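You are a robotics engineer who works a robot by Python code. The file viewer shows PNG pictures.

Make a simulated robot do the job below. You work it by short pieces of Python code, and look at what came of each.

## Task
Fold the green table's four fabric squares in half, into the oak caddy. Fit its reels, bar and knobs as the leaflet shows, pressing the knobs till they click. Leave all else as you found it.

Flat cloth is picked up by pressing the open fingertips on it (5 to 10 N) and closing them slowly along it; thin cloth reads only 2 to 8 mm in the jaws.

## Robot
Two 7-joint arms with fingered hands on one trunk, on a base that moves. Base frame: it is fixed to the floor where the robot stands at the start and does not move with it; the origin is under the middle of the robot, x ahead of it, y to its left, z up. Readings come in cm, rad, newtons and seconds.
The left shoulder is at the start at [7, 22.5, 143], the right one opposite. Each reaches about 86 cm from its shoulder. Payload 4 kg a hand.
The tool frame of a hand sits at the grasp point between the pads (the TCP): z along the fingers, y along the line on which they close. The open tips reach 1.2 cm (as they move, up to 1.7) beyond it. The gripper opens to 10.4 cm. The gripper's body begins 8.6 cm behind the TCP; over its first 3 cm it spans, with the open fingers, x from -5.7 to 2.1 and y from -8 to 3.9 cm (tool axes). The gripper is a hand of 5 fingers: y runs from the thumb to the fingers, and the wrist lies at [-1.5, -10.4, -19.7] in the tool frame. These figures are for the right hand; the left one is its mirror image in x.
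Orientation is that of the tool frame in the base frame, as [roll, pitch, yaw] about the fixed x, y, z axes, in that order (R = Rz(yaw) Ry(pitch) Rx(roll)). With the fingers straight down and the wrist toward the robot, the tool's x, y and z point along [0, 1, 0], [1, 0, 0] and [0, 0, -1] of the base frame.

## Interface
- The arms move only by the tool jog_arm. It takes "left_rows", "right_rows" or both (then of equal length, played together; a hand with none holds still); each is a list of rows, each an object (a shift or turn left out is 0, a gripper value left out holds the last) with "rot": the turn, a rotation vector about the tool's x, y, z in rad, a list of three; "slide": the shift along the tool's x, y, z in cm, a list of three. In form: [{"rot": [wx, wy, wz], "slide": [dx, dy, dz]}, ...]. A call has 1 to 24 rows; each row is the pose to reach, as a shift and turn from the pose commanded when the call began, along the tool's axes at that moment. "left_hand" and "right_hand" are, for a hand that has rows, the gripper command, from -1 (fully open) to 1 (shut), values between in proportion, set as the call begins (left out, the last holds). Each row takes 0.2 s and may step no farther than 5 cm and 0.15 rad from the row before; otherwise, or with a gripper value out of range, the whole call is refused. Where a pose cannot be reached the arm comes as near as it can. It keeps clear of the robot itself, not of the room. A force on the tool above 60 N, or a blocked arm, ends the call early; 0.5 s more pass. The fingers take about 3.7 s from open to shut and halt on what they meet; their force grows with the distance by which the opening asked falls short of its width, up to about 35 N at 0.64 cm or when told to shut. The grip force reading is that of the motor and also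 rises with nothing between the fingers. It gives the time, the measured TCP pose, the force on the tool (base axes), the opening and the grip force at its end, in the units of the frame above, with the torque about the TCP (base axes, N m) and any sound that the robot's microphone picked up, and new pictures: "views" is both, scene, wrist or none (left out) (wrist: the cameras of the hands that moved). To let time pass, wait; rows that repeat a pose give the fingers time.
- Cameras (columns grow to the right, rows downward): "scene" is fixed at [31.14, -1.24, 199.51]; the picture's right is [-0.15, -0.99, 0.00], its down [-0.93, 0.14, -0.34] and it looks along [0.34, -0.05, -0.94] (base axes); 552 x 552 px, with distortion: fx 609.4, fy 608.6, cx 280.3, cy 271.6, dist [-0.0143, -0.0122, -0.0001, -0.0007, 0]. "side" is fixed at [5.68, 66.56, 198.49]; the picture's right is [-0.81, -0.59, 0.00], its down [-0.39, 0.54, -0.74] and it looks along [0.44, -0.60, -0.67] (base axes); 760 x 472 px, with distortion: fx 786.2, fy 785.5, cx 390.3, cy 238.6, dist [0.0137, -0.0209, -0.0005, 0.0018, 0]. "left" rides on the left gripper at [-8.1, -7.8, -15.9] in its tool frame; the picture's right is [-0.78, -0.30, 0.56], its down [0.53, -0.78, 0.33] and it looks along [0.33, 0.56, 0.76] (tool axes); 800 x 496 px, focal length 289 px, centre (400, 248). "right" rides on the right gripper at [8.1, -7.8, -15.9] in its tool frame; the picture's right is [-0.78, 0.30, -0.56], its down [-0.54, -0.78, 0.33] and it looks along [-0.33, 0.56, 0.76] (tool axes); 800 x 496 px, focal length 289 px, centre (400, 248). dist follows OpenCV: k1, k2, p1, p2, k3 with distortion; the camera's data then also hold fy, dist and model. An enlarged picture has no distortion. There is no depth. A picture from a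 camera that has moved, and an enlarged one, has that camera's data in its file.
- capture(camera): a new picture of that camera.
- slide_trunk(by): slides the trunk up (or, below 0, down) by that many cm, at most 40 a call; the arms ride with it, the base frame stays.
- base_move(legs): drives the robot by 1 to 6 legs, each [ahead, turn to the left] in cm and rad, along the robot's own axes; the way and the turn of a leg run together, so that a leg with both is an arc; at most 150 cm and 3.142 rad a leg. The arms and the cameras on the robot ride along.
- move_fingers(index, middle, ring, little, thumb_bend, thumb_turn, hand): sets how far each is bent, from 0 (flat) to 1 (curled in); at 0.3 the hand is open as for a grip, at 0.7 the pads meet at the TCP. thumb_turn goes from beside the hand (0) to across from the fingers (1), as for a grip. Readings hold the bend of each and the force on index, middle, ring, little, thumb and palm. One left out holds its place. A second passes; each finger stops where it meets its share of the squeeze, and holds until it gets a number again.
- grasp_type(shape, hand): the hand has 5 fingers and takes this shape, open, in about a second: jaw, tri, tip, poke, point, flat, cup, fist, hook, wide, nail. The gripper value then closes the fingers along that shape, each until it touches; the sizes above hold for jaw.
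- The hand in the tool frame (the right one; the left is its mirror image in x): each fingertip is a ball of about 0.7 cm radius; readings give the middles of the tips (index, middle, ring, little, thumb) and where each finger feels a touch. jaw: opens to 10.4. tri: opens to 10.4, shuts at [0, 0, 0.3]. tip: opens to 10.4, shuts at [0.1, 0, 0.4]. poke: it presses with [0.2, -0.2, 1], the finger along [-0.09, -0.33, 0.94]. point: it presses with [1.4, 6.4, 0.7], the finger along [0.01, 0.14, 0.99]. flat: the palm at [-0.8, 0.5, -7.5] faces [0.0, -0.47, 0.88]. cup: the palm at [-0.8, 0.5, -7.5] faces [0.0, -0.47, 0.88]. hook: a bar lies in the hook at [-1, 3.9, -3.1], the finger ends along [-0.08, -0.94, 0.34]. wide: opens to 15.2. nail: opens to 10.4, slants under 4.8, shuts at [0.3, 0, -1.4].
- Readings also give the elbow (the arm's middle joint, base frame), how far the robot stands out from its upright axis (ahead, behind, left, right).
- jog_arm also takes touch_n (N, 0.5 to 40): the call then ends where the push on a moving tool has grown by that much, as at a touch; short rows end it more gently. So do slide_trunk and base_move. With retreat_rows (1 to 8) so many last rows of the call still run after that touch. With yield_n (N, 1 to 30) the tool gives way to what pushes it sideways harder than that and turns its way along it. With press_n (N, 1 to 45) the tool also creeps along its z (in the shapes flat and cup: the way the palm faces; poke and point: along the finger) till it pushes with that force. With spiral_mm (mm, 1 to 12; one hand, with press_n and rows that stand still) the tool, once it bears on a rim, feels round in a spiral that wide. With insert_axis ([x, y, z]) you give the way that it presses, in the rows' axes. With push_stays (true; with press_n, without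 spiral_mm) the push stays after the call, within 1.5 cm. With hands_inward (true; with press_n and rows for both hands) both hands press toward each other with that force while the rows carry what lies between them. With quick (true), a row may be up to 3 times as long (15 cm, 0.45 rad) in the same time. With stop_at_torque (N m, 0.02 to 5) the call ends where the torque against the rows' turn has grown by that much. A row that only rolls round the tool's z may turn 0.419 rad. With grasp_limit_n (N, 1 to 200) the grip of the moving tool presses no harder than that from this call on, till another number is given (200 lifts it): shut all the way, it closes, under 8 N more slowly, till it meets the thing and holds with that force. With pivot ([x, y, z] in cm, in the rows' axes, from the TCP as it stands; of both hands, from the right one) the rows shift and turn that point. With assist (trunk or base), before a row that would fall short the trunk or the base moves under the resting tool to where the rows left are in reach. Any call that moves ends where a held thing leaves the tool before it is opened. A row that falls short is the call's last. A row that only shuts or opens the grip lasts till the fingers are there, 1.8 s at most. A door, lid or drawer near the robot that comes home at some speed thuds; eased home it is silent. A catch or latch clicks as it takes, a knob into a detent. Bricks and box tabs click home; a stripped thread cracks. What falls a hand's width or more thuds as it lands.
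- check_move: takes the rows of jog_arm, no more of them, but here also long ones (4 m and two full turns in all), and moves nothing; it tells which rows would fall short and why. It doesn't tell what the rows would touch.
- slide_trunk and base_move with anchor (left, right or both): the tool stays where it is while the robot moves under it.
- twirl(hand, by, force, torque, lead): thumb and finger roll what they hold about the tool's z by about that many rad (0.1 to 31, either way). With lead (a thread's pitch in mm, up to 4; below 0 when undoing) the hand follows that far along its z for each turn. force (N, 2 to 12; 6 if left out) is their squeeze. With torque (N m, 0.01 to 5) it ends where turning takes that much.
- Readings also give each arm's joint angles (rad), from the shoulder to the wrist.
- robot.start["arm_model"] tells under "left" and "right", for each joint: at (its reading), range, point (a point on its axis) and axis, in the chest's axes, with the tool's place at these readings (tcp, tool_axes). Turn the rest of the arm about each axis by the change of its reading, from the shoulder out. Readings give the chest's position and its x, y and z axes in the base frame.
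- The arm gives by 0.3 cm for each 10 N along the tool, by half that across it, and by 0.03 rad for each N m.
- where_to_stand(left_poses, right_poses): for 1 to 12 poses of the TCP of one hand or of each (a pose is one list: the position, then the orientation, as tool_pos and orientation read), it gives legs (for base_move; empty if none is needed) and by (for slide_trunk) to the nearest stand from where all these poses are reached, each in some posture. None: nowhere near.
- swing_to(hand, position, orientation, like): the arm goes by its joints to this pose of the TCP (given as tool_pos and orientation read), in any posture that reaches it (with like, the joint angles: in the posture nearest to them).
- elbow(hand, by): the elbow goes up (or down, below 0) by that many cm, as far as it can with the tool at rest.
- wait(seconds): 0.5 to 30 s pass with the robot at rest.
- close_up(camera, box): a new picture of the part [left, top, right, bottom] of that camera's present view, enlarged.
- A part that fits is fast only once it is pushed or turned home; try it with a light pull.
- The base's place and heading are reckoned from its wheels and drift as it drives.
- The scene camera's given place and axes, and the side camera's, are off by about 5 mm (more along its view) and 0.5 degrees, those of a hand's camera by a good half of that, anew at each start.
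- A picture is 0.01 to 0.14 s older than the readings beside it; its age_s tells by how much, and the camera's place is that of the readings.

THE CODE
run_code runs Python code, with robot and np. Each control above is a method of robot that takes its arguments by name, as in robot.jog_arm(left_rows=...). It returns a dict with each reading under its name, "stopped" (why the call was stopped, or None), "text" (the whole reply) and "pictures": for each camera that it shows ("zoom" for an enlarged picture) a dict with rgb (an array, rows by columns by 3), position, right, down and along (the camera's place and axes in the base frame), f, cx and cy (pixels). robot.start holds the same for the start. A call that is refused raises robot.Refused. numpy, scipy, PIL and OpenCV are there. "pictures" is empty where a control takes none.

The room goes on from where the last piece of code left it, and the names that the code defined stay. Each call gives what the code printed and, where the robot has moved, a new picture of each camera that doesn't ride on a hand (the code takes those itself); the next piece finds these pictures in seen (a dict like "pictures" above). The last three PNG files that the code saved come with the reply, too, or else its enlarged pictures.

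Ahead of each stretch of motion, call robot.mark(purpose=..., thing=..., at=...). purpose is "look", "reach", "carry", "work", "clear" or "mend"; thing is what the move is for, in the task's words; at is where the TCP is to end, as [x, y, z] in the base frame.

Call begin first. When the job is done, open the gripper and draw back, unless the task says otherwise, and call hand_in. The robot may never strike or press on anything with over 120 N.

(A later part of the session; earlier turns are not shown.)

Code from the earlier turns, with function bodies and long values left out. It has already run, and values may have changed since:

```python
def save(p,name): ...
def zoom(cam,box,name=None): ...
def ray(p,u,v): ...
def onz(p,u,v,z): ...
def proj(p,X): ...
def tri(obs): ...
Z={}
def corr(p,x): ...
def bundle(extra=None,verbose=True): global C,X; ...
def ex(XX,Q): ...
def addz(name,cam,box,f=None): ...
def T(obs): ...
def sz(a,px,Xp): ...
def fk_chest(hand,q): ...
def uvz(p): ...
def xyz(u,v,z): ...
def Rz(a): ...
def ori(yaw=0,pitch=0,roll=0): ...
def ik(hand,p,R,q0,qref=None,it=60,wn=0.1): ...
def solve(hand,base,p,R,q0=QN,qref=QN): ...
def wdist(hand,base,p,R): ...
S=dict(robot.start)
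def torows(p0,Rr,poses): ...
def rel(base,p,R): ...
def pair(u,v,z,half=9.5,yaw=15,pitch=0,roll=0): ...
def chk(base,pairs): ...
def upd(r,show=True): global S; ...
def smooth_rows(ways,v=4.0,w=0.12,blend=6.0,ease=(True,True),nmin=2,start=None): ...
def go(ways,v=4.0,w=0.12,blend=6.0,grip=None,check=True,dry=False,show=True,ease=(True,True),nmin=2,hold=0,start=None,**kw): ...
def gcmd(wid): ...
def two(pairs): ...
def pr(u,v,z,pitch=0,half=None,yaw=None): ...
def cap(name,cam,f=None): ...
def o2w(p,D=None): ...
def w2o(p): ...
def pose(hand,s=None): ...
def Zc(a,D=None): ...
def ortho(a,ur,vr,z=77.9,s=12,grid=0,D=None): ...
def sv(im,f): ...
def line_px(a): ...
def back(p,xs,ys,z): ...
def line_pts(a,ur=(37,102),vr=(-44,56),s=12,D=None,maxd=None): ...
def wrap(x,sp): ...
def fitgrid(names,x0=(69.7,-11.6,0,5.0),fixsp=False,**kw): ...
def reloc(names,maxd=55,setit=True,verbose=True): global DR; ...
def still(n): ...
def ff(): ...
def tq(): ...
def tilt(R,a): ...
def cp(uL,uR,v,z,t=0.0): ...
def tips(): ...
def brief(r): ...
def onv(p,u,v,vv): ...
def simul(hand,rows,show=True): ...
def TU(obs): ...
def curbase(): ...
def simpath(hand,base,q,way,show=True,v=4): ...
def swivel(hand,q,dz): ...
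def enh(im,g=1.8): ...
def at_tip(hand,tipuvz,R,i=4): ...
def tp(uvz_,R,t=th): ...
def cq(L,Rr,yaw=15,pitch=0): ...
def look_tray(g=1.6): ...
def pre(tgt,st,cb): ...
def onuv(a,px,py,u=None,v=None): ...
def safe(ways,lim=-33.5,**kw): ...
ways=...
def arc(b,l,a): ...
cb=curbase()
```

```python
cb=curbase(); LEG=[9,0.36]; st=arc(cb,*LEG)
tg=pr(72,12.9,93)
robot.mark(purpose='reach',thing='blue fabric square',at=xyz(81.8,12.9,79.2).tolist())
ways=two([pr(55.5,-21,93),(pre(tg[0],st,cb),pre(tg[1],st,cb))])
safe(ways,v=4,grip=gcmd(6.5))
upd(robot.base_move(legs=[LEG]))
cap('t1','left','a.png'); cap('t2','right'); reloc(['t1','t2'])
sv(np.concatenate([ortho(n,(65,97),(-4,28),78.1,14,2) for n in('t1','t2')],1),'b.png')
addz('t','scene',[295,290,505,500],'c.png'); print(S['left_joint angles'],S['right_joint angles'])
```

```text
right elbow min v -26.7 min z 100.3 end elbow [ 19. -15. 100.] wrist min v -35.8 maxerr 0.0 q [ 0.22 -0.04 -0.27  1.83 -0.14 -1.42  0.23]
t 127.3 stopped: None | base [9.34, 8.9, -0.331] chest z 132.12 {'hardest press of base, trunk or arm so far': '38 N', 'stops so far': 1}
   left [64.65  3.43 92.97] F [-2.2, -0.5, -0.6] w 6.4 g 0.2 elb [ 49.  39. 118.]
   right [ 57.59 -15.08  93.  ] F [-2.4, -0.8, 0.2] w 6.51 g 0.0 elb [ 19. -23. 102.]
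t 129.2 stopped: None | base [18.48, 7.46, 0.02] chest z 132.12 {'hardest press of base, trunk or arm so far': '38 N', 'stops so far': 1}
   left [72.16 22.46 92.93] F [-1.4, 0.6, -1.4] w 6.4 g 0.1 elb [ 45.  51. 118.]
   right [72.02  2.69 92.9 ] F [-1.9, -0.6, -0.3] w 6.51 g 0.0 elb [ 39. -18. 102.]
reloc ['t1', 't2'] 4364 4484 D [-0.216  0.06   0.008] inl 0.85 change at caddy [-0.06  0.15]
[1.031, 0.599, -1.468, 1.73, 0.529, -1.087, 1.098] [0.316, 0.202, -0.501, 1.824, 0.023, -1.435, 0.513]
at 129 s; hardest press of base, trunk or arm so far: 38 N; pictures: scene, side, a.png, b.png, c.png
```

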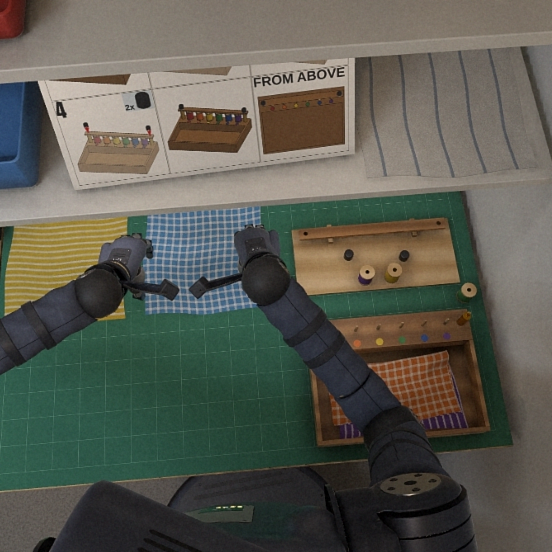

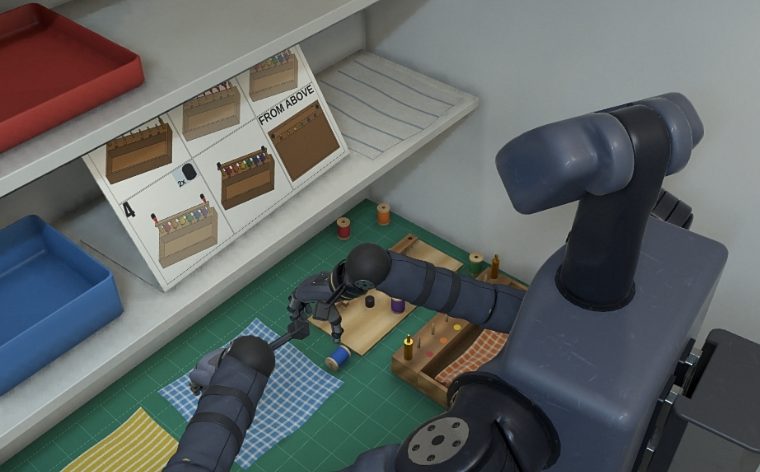

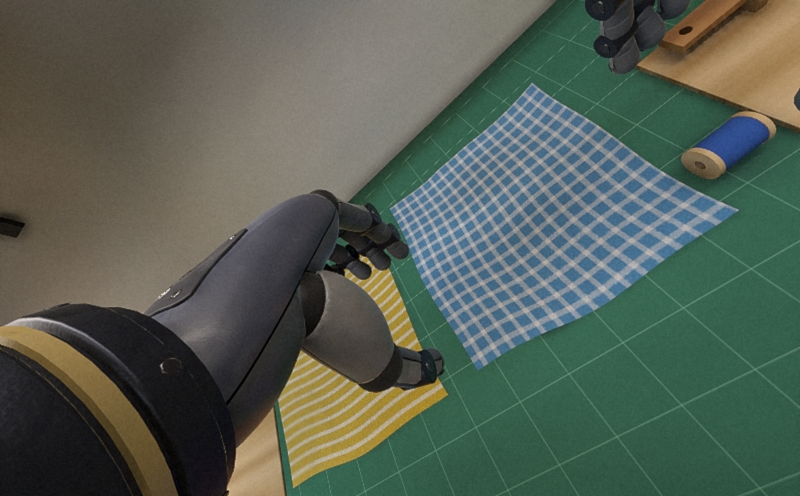

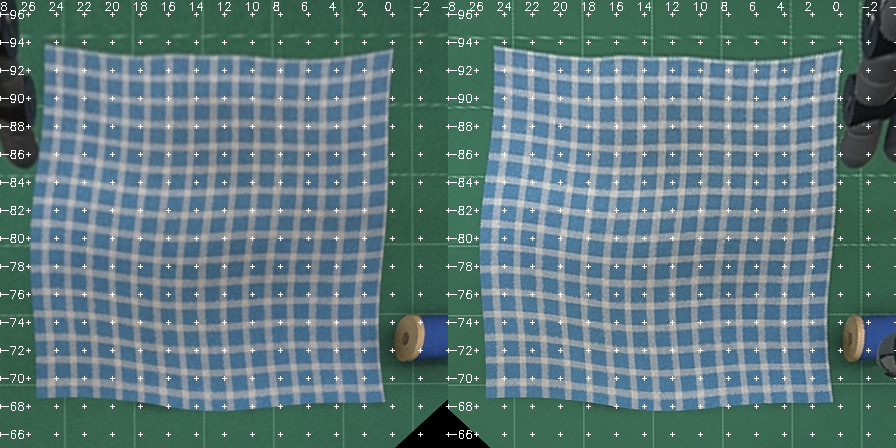

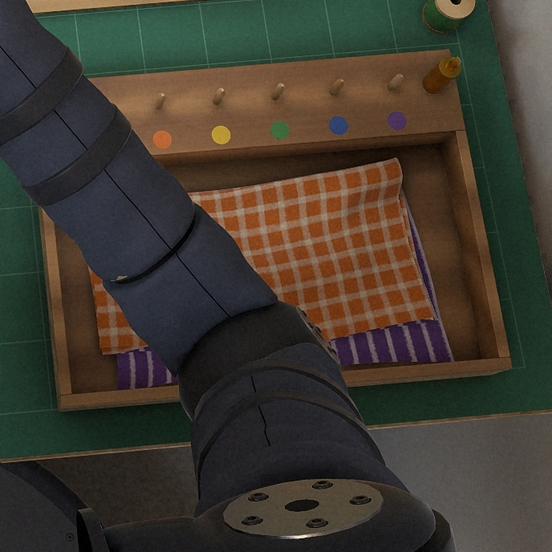

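```python
def pinch(name,uL,uR,v,via=None):
    robot.mark(purpose='reach',thing=name,at=xyz(uL,v,79.2).tolist())
    go(two((via or [])+[cp(uL,uR,v,79.55,-0.010)]),v=3,blend=3,show=False)
    robot.mark(purpose='work',thing=name,at=xyz(uL,v,79.2).tolist())
    upd(robot.jog_arm(left_rows=still(4),right_rows=still(4),press_n=8))
    rw=[{'rot':[-0.01*min(k/12,1),0,0]} for k in range(1,13)]
    r=upd(robot.jog_arm(left_rows=rw,right_rows=rw,left_hand=1,right_hand=1,press_n=8,grasp_limit_n=7)); tips()
pinch('blue fabric square',81.9,81.5,13.0,[cp(81,80.6,13,83.5)])
cap('t1','left','a.png'); cap('t2','right','b.png')
sv(np.concatenate([ortho(n,(65,97),(-4,28),78.1,14,2) for n in('t1','t2')],1),'c.png')
```

```text
t 132.5 stopped: None | base [18.49, 7.46, 0.02] chest z 132.11 {'hardest press of base, trunk or arm so far': '38 N', 'stops so far': 1}
   left [81.82 22.86 79.25] F [-1.5, 1.3, 8.6] w 6.47 g 0.2 elb [ 48.  39. 113.]
   right [81.48  3.11 79.16] F [-0.5, 0.2, 7.3] w 6.49 g 0.1 elb [ 45. -15. 105.]
t 135.6 stopped: stopped in row 3 (right hand): the held thing left the tool; the commanded pose is now the measured one | base [18.5, 7.46, 0.02] chest z 132.08 {'hardest press of base, trunk or arm so far': '38 N', 'stops so far': 1}
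   left [81.91 22.78 79.24] F [-1.1, 0.2, 3.9] w 1.98 g 6.5 elb [ 48.  39. 113.]
   right [81.51  3.23 79.18] F [0.9, 2.2, 2.3] w 2.55 g 0.0 elb [ 45. -15. 105.]
   left bend [0.72, 0.59, 0.69, 0.69, 0.59, 1.0] y [-0.12, 2.16, 0.89, 1.05, -1.9] z [0.2, 0.34, 0.15, -1.22, 0.27] ff [0.0, 0.0, 0.0, 0.1, 0.0, 0.1] Fm [-2.0, 1.23, 5.27]
   right bend [0.67, 0.65, 0.7, 0.7, 0.55, 1.0] y [1.17, 1.3, 0.71, 0.89, -3.2] z [0.39, 0.42, 0.01, -1.22, 0.34] ff [0.0, 0.1, 0.1, 0.2, 0.0, 0.0] Fm [-0.58, 0.51, 4.49]
at 136 s; hardest press of base, trunk or arm so far: 38 N; pictures: scene, side, a.png, b.png, c.png
```

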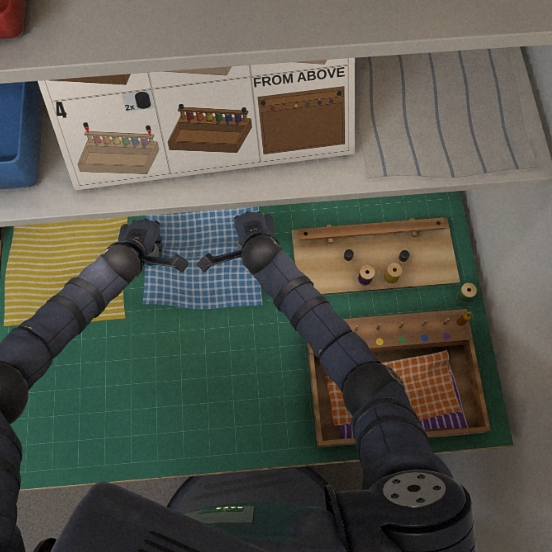

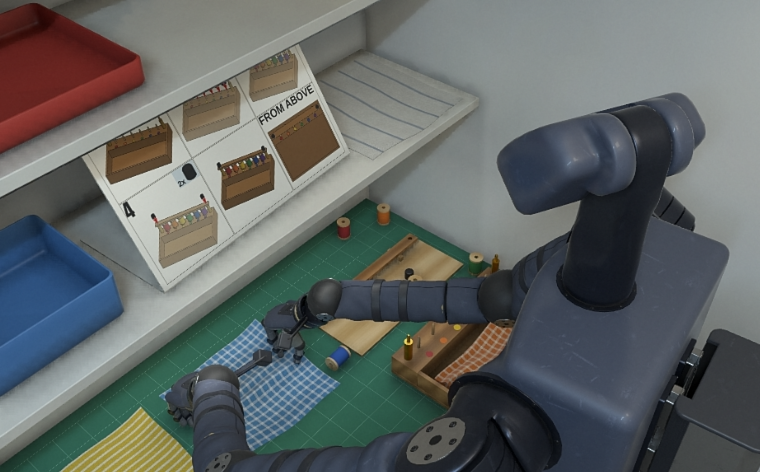

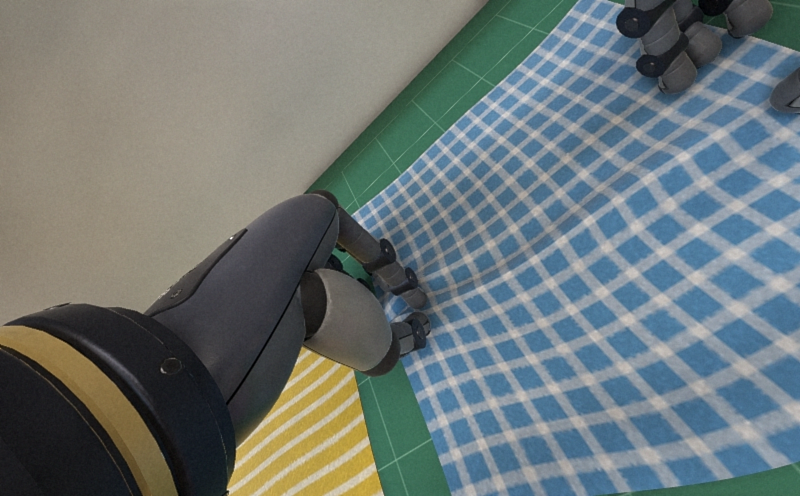

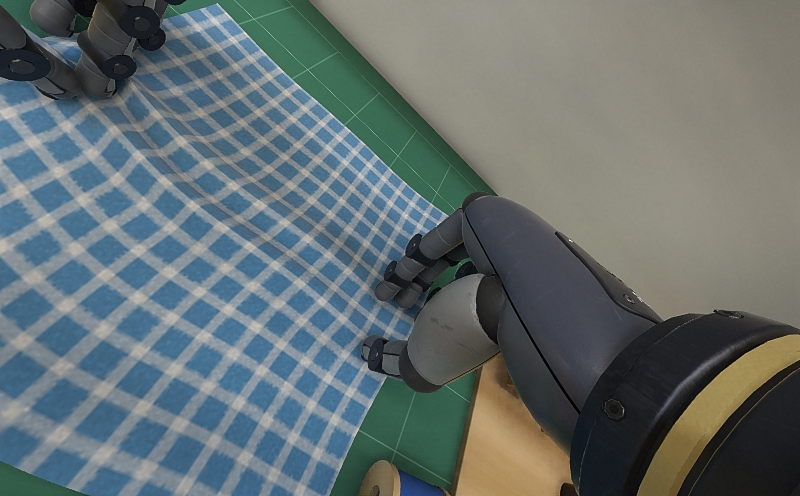

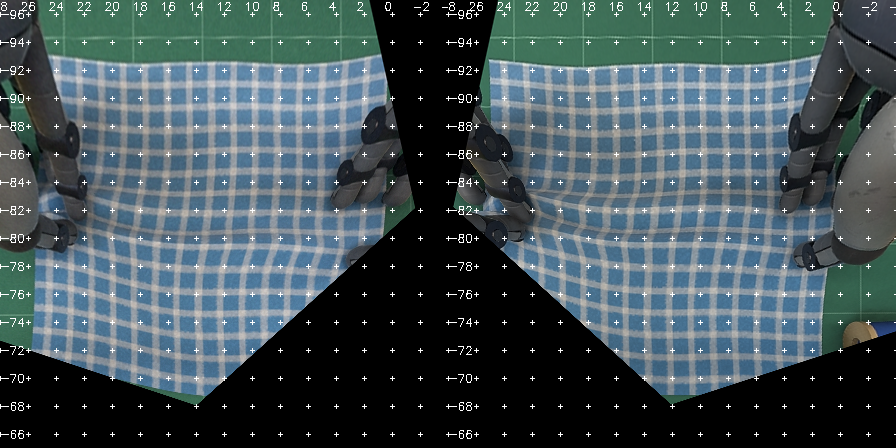

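```python
addz('t3','left',[580,0,800,140],'a.png'); addz('t4','right',[0,0,260,160],'b.png')
addz('t','scene',[120,190,300,340]); sv(ortho('t',(65,93),(-6,30),78.1,20,2),'c.png')
```

```text
at 137 s; hardest press of base, trunk or arm so far: 38 N; pictures: a.png, b.png, c.png
```

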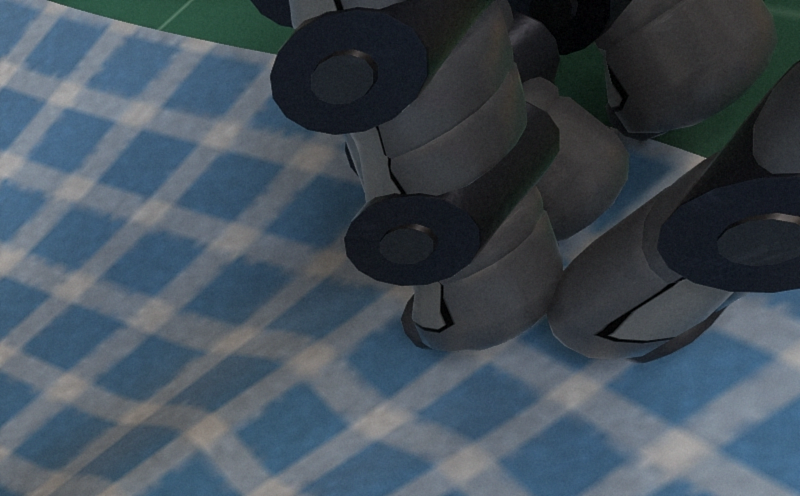

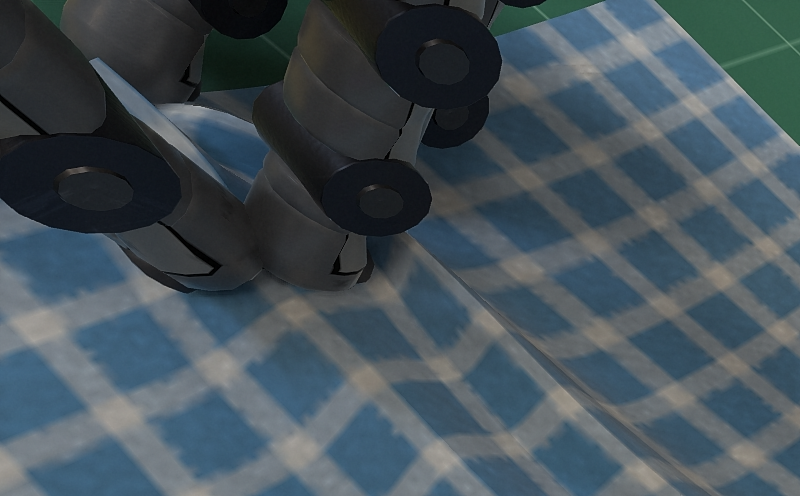

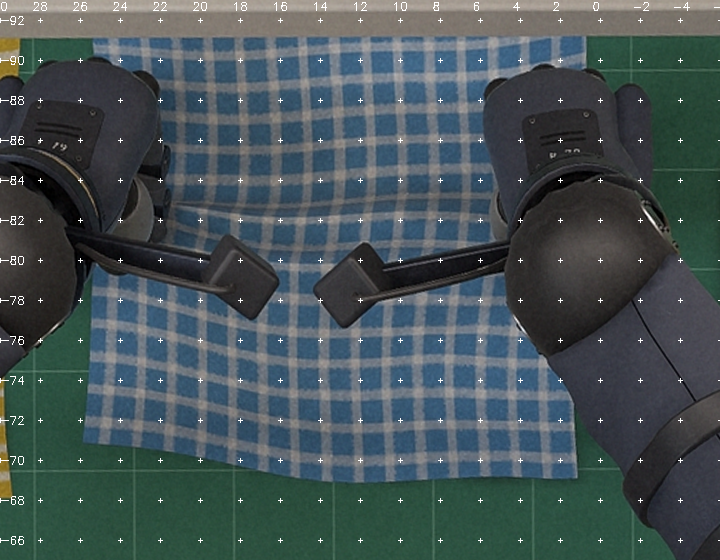

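```python
robot.mark(purpose='mend',thing='blue fabric square',at=xyz(82.3,13,81).tolist())
go(two([cp(82.0,82.0,13.0,81.2,0.03)]),v=1.2,grip=gcmd(9.0),ease=(False,True),hold=13)
cap('t1','left','a.png'); cap('t2','right','b.png')
sv(np.concatenate([ortho(n,(65,97),(-4,28),78.1,14,2) for n in('t1','t2')],1),'c.png')
```

```text
t 140.2 stopped: None | base [18.49, 7.46, 0.02] chest z 132.1 {'hardest press of base, trunk or arm so far': '38 N', 'stops so far': 1}
   left [81.92 22.94 80.97] F [-0.2, -1.0, -1.8] w 9.2 g 0.1 elb [ 49.  40. 114.]
   right [81.92  3.07 80.94] F [-1.1, 0.5, 0.4] w 9.13 g 0.0 elb [ 46. -15. 105.]
at 140 s; hardest press of base, trunk or arm so far: 38 N; pictures: scene, side, a.png, b.png, c.png
```

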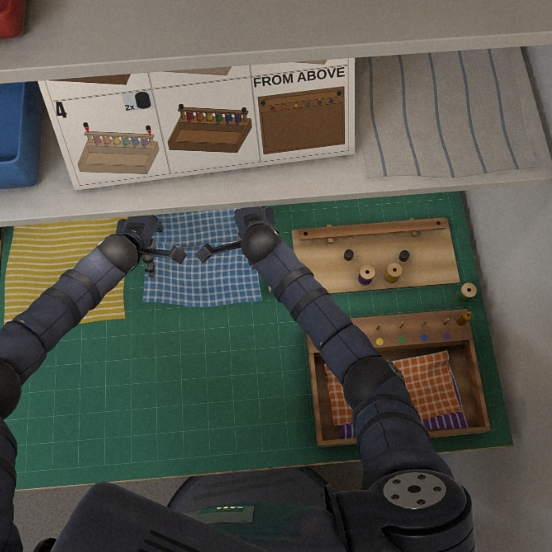

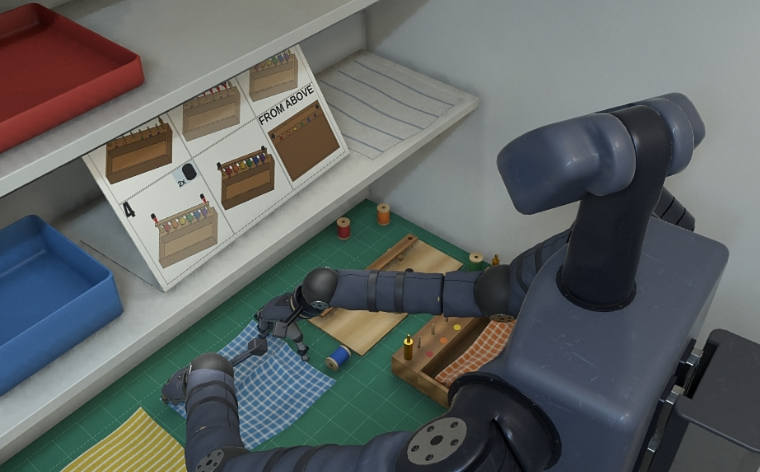

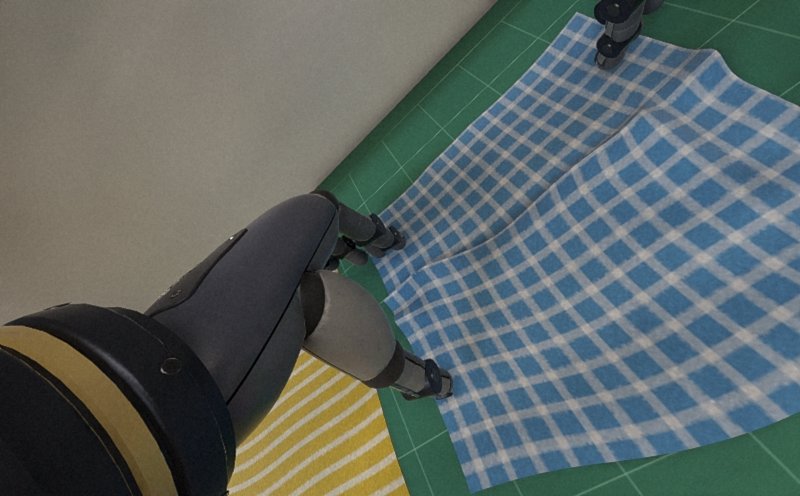

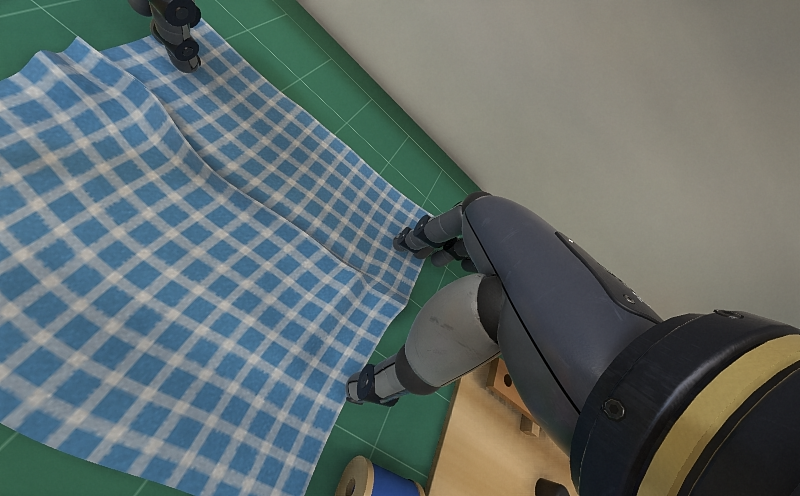

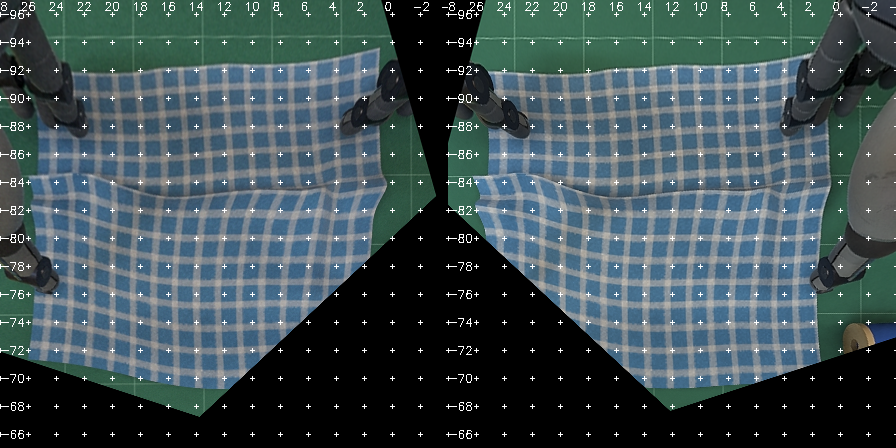

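```python
def drag(dL,dR,down,rot=0.0,n=4,press=5,lead=4):
    rows={}
    for h,d in {'left':dL,'right':dR}.items():
        p,R=pose(h); dn=R.T@np.array([0,0,-down]); dd=R.T@xyz(d,0,0)
        rows[h]=[{'slide':(dn*f).tolist(),'rot':[rot*f,0,0]} for f in ([0.5,0.9]+[1]*(lead-2))]+[{'slide':(dn+dd*f).tolist(),'rot':[rot,0,0]} for f in (0.5-0.5*np.cos(np.pi*np.arange(1,n+1)/n))]
    return upd(robot.jog_arm(left_rows=rows['left'],right_rows=rows['right'],press_n=press))
robot.mark(purpose='work',thing='blue fabric square',at=xyz(79.5,13,79.4).tolist())
drag(-1.8,-3.0,1.45,0.01,n=6,lead=5)
cap('t1','left','a.png'); cap('t2','right','b.png')
sv(np.concatenate([ortho(n,(65,97),(-4,28),78.1,14,2) for n in('t1','t2')],1),'c.png')
```

```text
t 142.8 stopped: None | base [18.49, 7.46, 0.02] chest z 132.1 {'hardest press of base, trunk or arm so far': '38 N', 'stops so far': 1}
   left [80.42 22.84 79.44] F [3.5, -0.5, 4.9] w 9.0 g 0.0 elb [ 48.  40. 113.]
   right [78.98  3.05 79.35] F [0.6, -0.7, 3.2] w 8.84 g 0.0 elb [ 43. -16. 104.]
at 143 s; hardest press of base, trunk or arm so far: 38 N; pictures: scene, side, a.png, b.png, c.png
```

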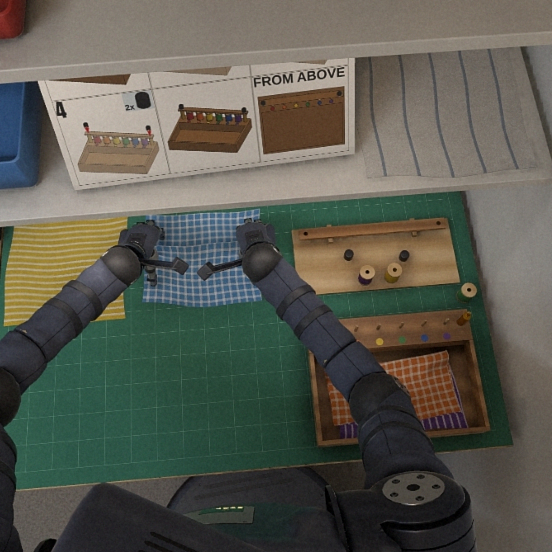

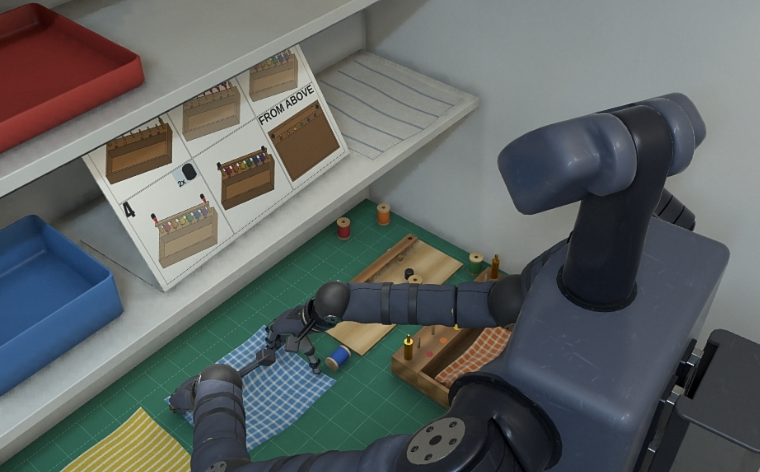

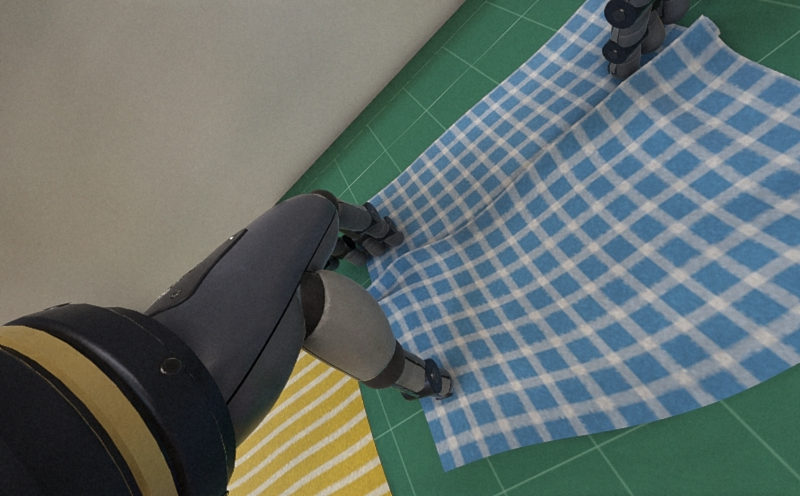

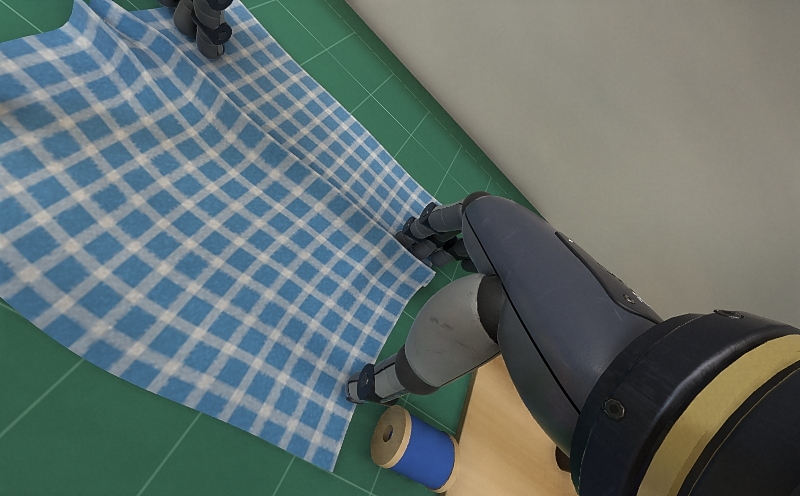

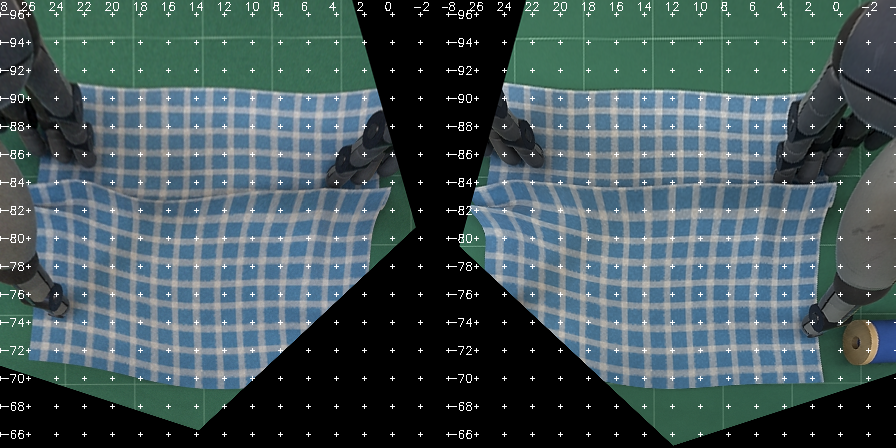

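```python
go(two([cp(80.7,79.4,13.05,79.7,0.01),cp(81.05,80.0,13.1,79.33,-0.01)]),v=0.6,blend=0.2,show=False)
r=upd(robot.jog_arm(left_rows=still(12),right_rows=still(12),left_hand=1,right_hand=1,grasp_limit_n=12)); tips()
addz('t3','left',[560,0,800,150],'a.png'); addz('t4','right',[0,0,260,160],'b.png')
cap('t1','left'); cap('t2','right')
sv(np.concatenate([ortho(n,(65,97),(-4,28),78.1,14,2) for n in('t1','t2')],1),'c.png')
```

```text
t 151.7 stopped: None | base [18.49, 7.46, 0.02] chest z 132.1 {'hardest press of base, trunk or arm so far': '38 N', 'stops so far': 1}
   left [80.87 23.07 79.26] F [-1.9, -0.2, 5.2] w 2.31 g 11.7 elb [ 48.  40. 113.]
   right [80.04  3.27 79.34] F [0.2, 0.2, 4.9] w 0.44 g 11.6 elb [ 44. -16. 104.]
   left bend [0.68, 0.54, 0.62, 0.45, 0.79, 1.0] y [1.3, 2.76, 1.82, 4.04, -0.46] z [0.33, 0.34, 0.04, -1.17, -0.1] ff [0.0, 0.0, 0.0, 0.0, 0.0, 0.0] Fm [-1.11, 0.01, 5.38]
   right bend [0.7, 0.7, 0.71, 0.71, 0.68, 1.0] y [0.76, 0.55, 0.13, 0.42, -0.77] z [0.22, 0.57, 0.04, -1.2, 0.17] ff [0.0, 0.1, 0.0, 0.0, 0.0, 0.0] Fm [-0.69, 0.02, 3.87]
at 152 s; hardest press of base, trunk or arm so far: 38 N; pictures: scene, side, a.png, b.png, c.png
```

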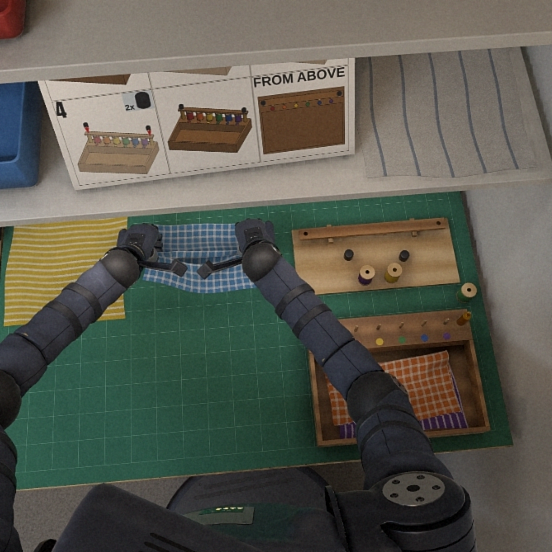

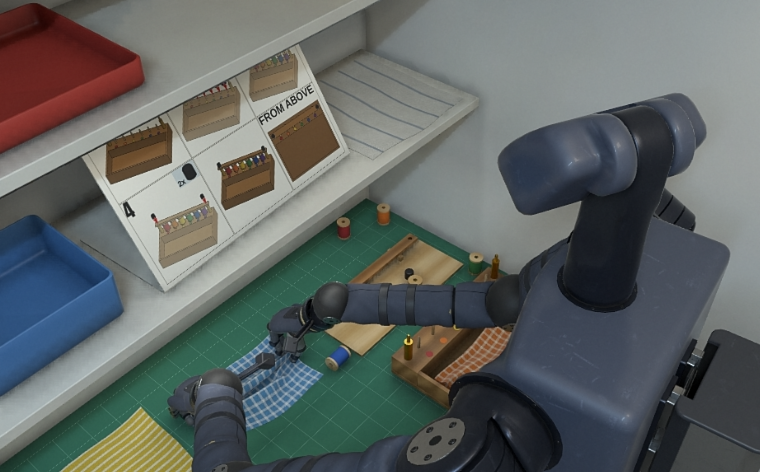

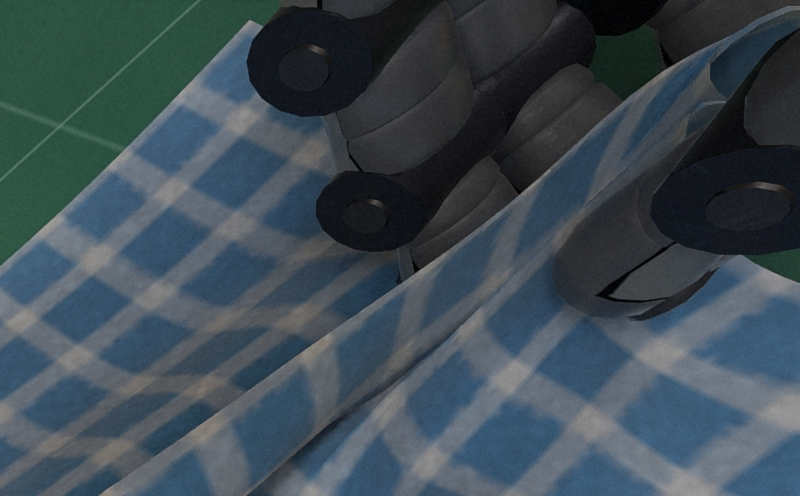

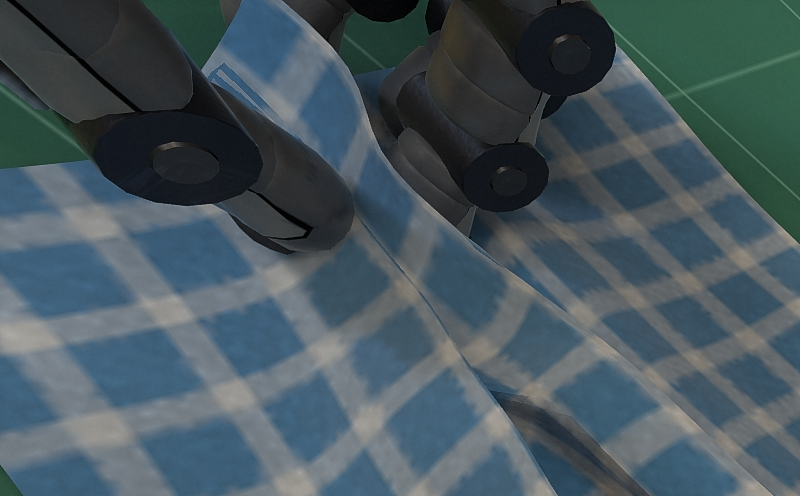

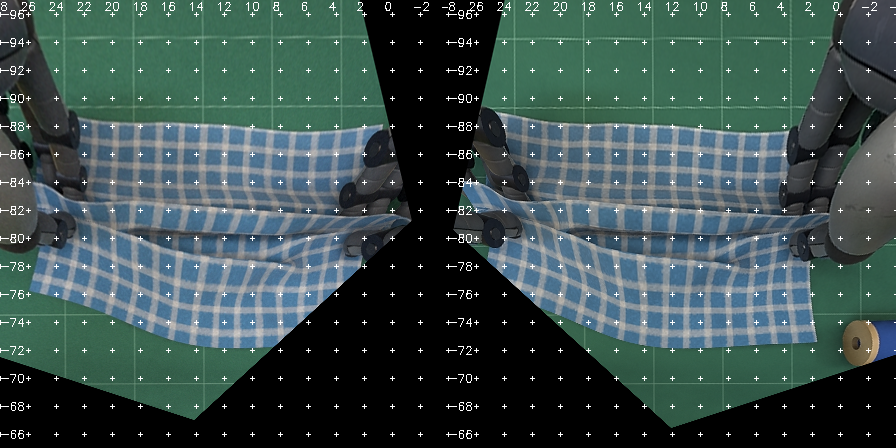

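```python
robot.mark(purpose='mend',thing='blue fabric square',at=xyz(80.3,13.1,79.3).tolist())
rows={}
for h,d in {'left':-1.2,'right':-0.2}.items():
    p,R=pose(h); dd=R.T@xyz(d,0,0); rows[h]=[{'slide':(dd*min(k/9,1)).tolist()} for k in range(1,12)]
r=upd(robot.jog_arm(left_rows=rows['left'],right_rows=rows['right'],left_hand=gcmd(7.0),right_hand=gcmd(5.5))); tips()
cap('t1','left','a.png'); cap('t2','right','b.png')
sv(np.concatenate([ortho(n,(65,97),(-4,28),78.1,14,2) for n in('t1','t2')],1),'c.png')
```

```text
t 155.4 stopped: None | base [18.48, 7.46, 0.02] chest z 132.1 {'hardest press of base, trunk or arm so far': '38 N', 'stops so far': 1}
   left [79.48 23.03 79.22] F [-3.7, 1.2, 4.3] w 7.37 g 0.1 elb [ 47.  42. 112.]
   right [79.7   3.21 79.2 ] F [0.2, -0.8, 3.2] w 3.7 g 0.3 elb [ 43. -16. 104.]
   left bend [0.39, 0.43, 0.43, 0.44, 0.41, 0.99] y [4.65, 4.29, 4.1, 4.31, -4.68] z [0.39, 0.24, 0.03, -1.31, 0.23] ff [0.1, 0.0, 0.0, 0.1, 0.1, 0.1] Fm [-1.14, 1.01, 4.22]
   right bend [0.57, 0.53, 0.59, 0.59, 0.58, 1.0] y [2.38, 2.94, 2.18, 2.33, -2.27] z [0.39, 0.43, -0.02, -1.19, 0.34] ff [0.0, 0.0, 0.0, 0.0, 0.1, 0.0] Fm [0.29, -0.63, 3.21]
at 156 s; hardest press of base, trunk or arm so far: 38 N; pictures: scene, side, a.png, b.png, c.png
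```

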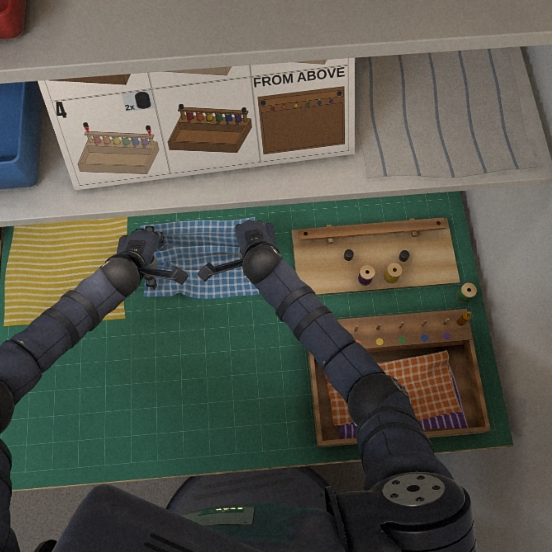

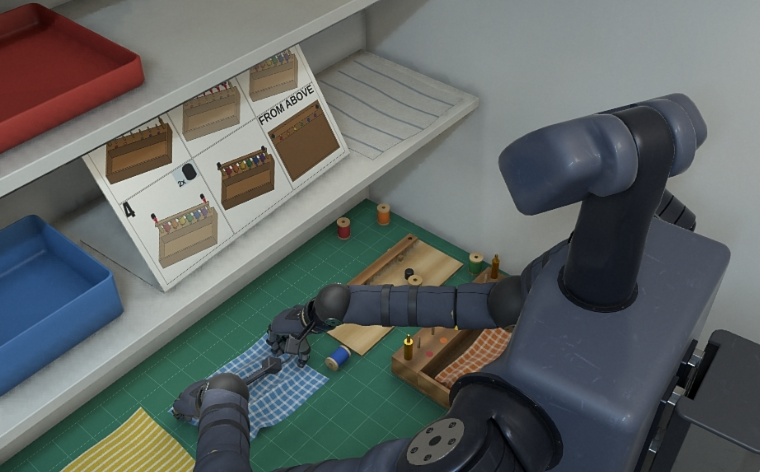

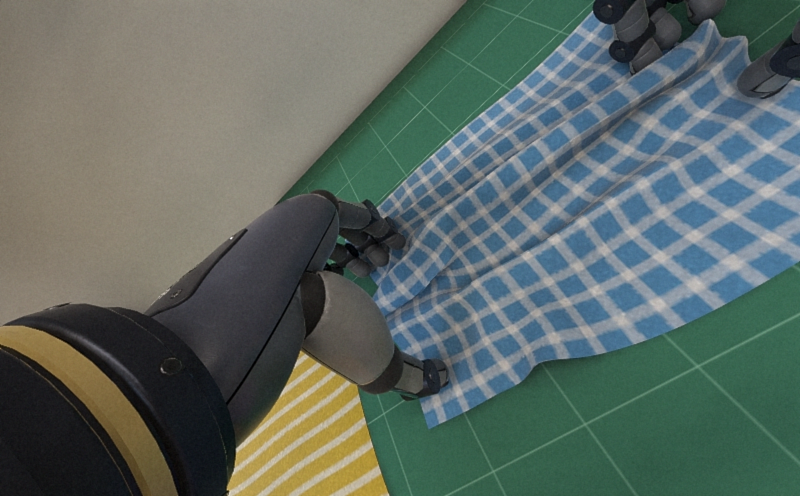

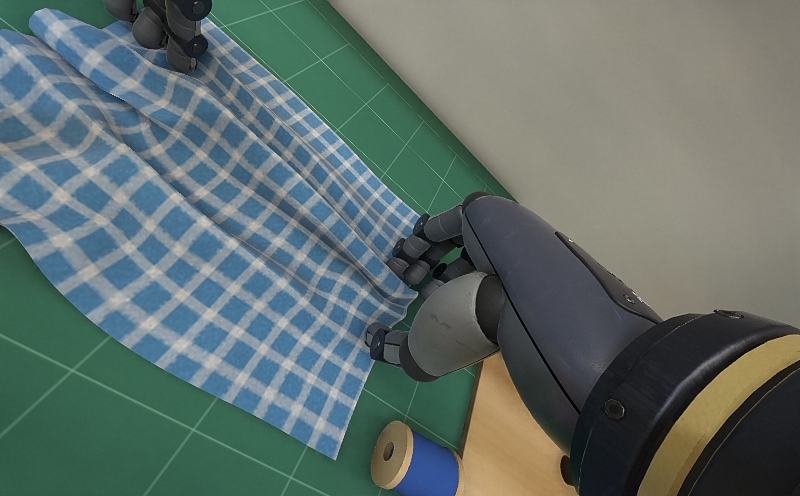

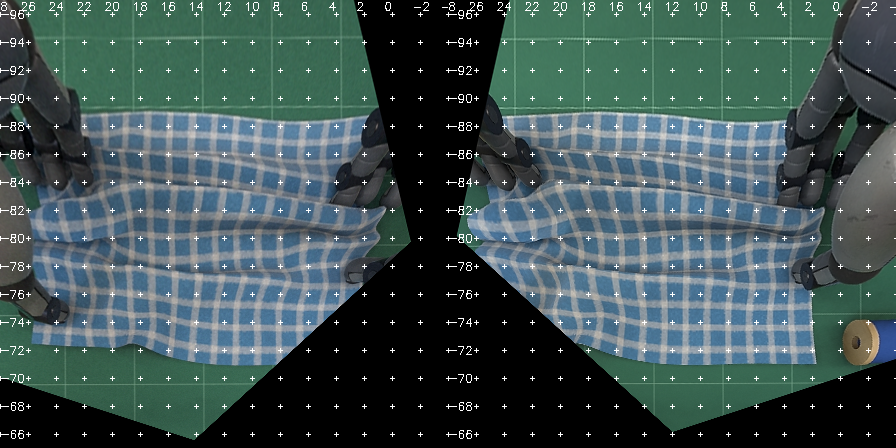

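```python
addz('t3','left',[560,0,800,290]); addz('t4','right',[0,0,300,260]); addz('t5','right',[270,190,450,470])
sv(enh(Z['t3']['rgb'],1.3),'a.png'); sv(enh(Z['t4']['rgb'],1.3),'b.png'); sv(enh(Z['t5']['rgb'],1.3),'c.png')
```

```text
at 156 s; hardest press of base, trunk or arm so far: 38 N; pictures: a.png, b.png, c.png
```

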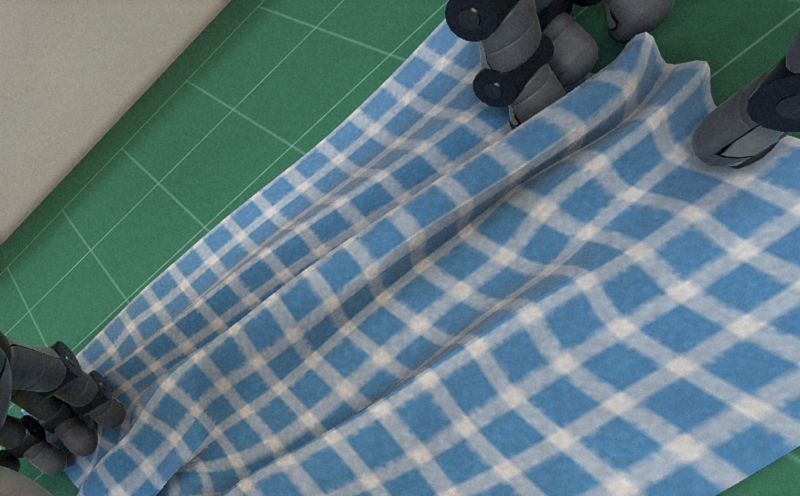

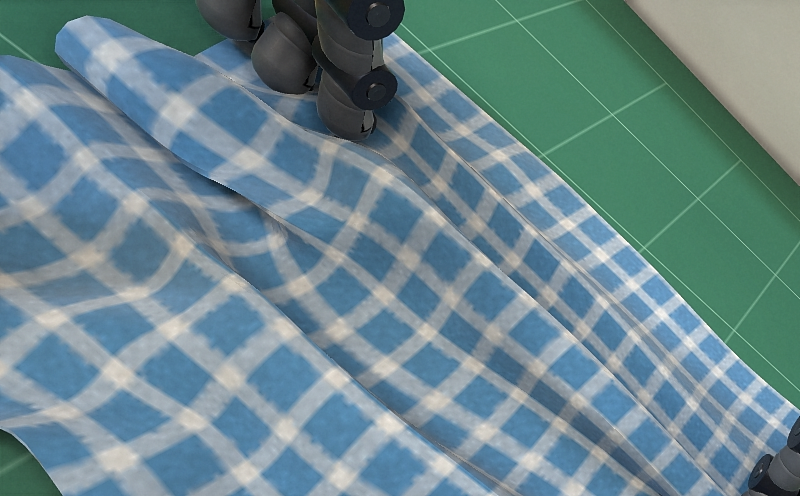

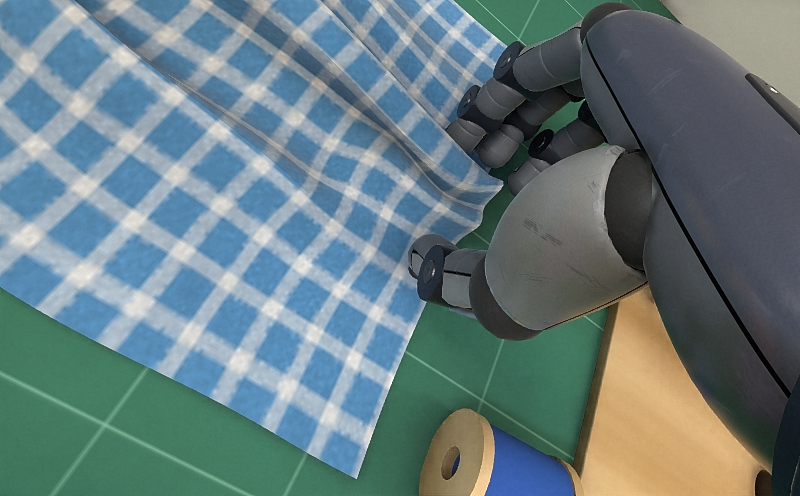

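```python
print('main R end',TU([('t3',648,33),('t5',503,181)]),'second R end',TU([('t3',708,62),('t5',482,222)]))
for z in(79.5,80.5):
    sv(np.concatenate([ortho(n,(74,88),(-2,28),z,26,1) for n in('t1','t2')],0),'a.png' if z<80 else 'b.png')
```

```text
main R end (array([80.8,  2.2, 80.1]), [0.07, 0.07]) second R end (array([79.3,  2. , 79.4]), [0.05, 0.05])
at 156 s; hardest press of base, trunk or arm so far: 38 N; pictures: a.png, b.png
```

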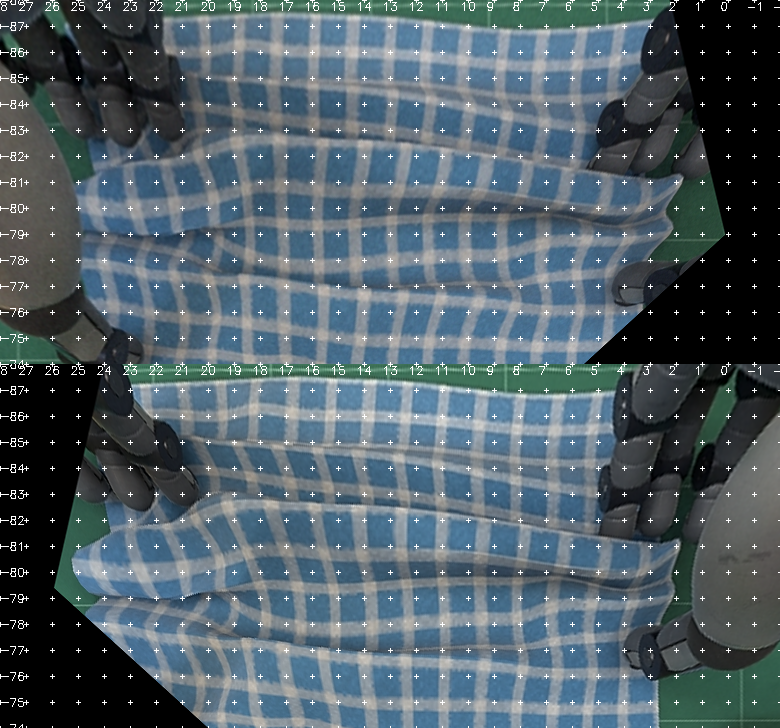

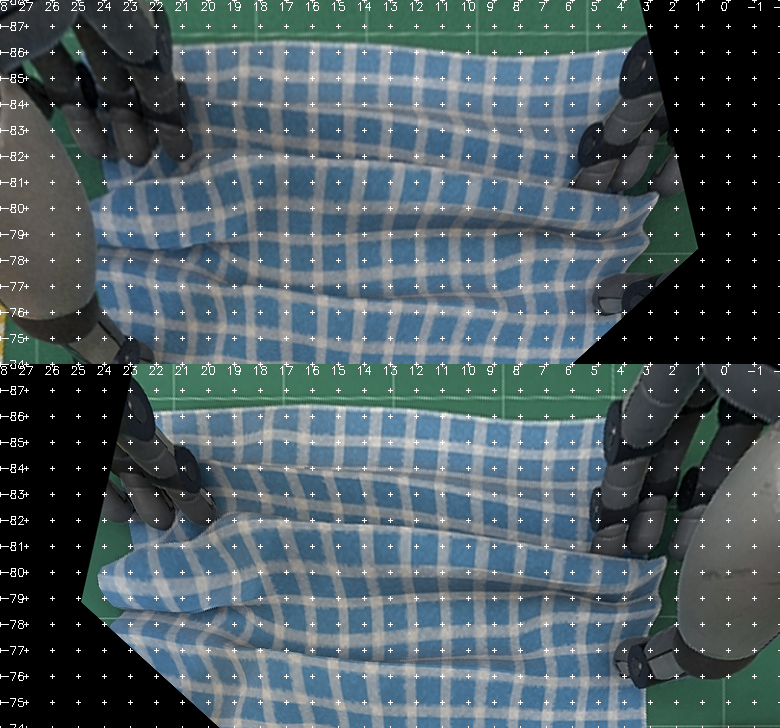

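```python
HALF,YAW=9.3,11
robot.mark(purpose='mend',thing='blue fabric square',at=xyz(80.6,13.3,79.6).tolist())
go(two([cp(79.6,79.9,13.2,81.6,-0.01),cp(80.3,80.9,13.3,81.8,-0.01)]),v=1.3,blend=0.6,ease=(False,True),show=False)
rows=smooth_rows(two([cp(80.3,80.9,13.3,79.65,-0.01)]),v=1.0)
rows={h:still(5)+rows[h] for h in rows}
upd(robot.jog_arm(left_rows=rows['left'],right_rows=rows['right'],left_hand=gcmd(3.2),right_hand=gcmd(2.6)))
r=upd(robot.jog_arm(left_rows=still(6),right_rows=still(6),left_hand=1,right_hand=1,grasp_limit_n=12)); tips()
addz('t3','left',[560,0,800,150],'a.png'); addz('t4','right',[0,0,260,160],'b.png')
cap('t1','left'); cap('t2','right')
sv(np.concatenate([ortho(n,(65,97),(-4,28),78.1,14,2) for n in('t1','t2')],1),'c.png')
```

```text
t 160.3 stopped: None | base [18.49, 7.46, 0.02] chest z 132.1 {'hardest press of base, trunk or arm so far': '38 N', 'stops so far': 1}
   left [80.32 22.6  79.73] F [-1.5, 0.6, 1.5] w 3.3 g 0.0 elb [ 47.  41. 113.]
   right [80.83  3.94 79.69] F [-3.2, -0.6, 1.7] w 2.64 g 0.2 elb [ 44. -16. 104.]
t 163.4 stopped: None | base [18.49, 7.46, 0.02] chest z 132.1 {'hardest press of base, trunk or arm so far': '38 N', 'stops so far': 1}
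   left [80.33 22.59 79.73] F [-1.6, -0.4, 2.8] w 0.0 g 11.9 elb [ 47.  41. 113.]
   right [80.83  3.97 79.76] F [-2.6, -0.6, 3.8] w 0.0 g 12.0 elb [ 44. -16. 104.]
   left bend [0.68, 0.71, 0.72, 0.72, 0.7, 1.0] y [0.39, 0.2, -0.1, 0.25, -0.13] z [0.56, 0.37, -0.02, -1.25, 0.32] ff [0.1, 0.0, 0.0, 0.1, 0.0, 0.1] Fm [-1.53, 0.25, 2.29]
   right bend [0.7, 0.7, 0.72, 0.72, 0.7, 1.0] y [0.4, 0.33, -0.1, 0.17, -1.01] z [0.41, 0.6, 0.04, -1.24, 0.33] ff [0.1, 0.0, 0.0, 0.0, 0.0, 0.0] Fm [-2.92, -0.54, 2.68]
at 163 s; hardest press of base, trunk or arm so far: 38 N; pictures: scene, side, a.png, b.png, c.png
```

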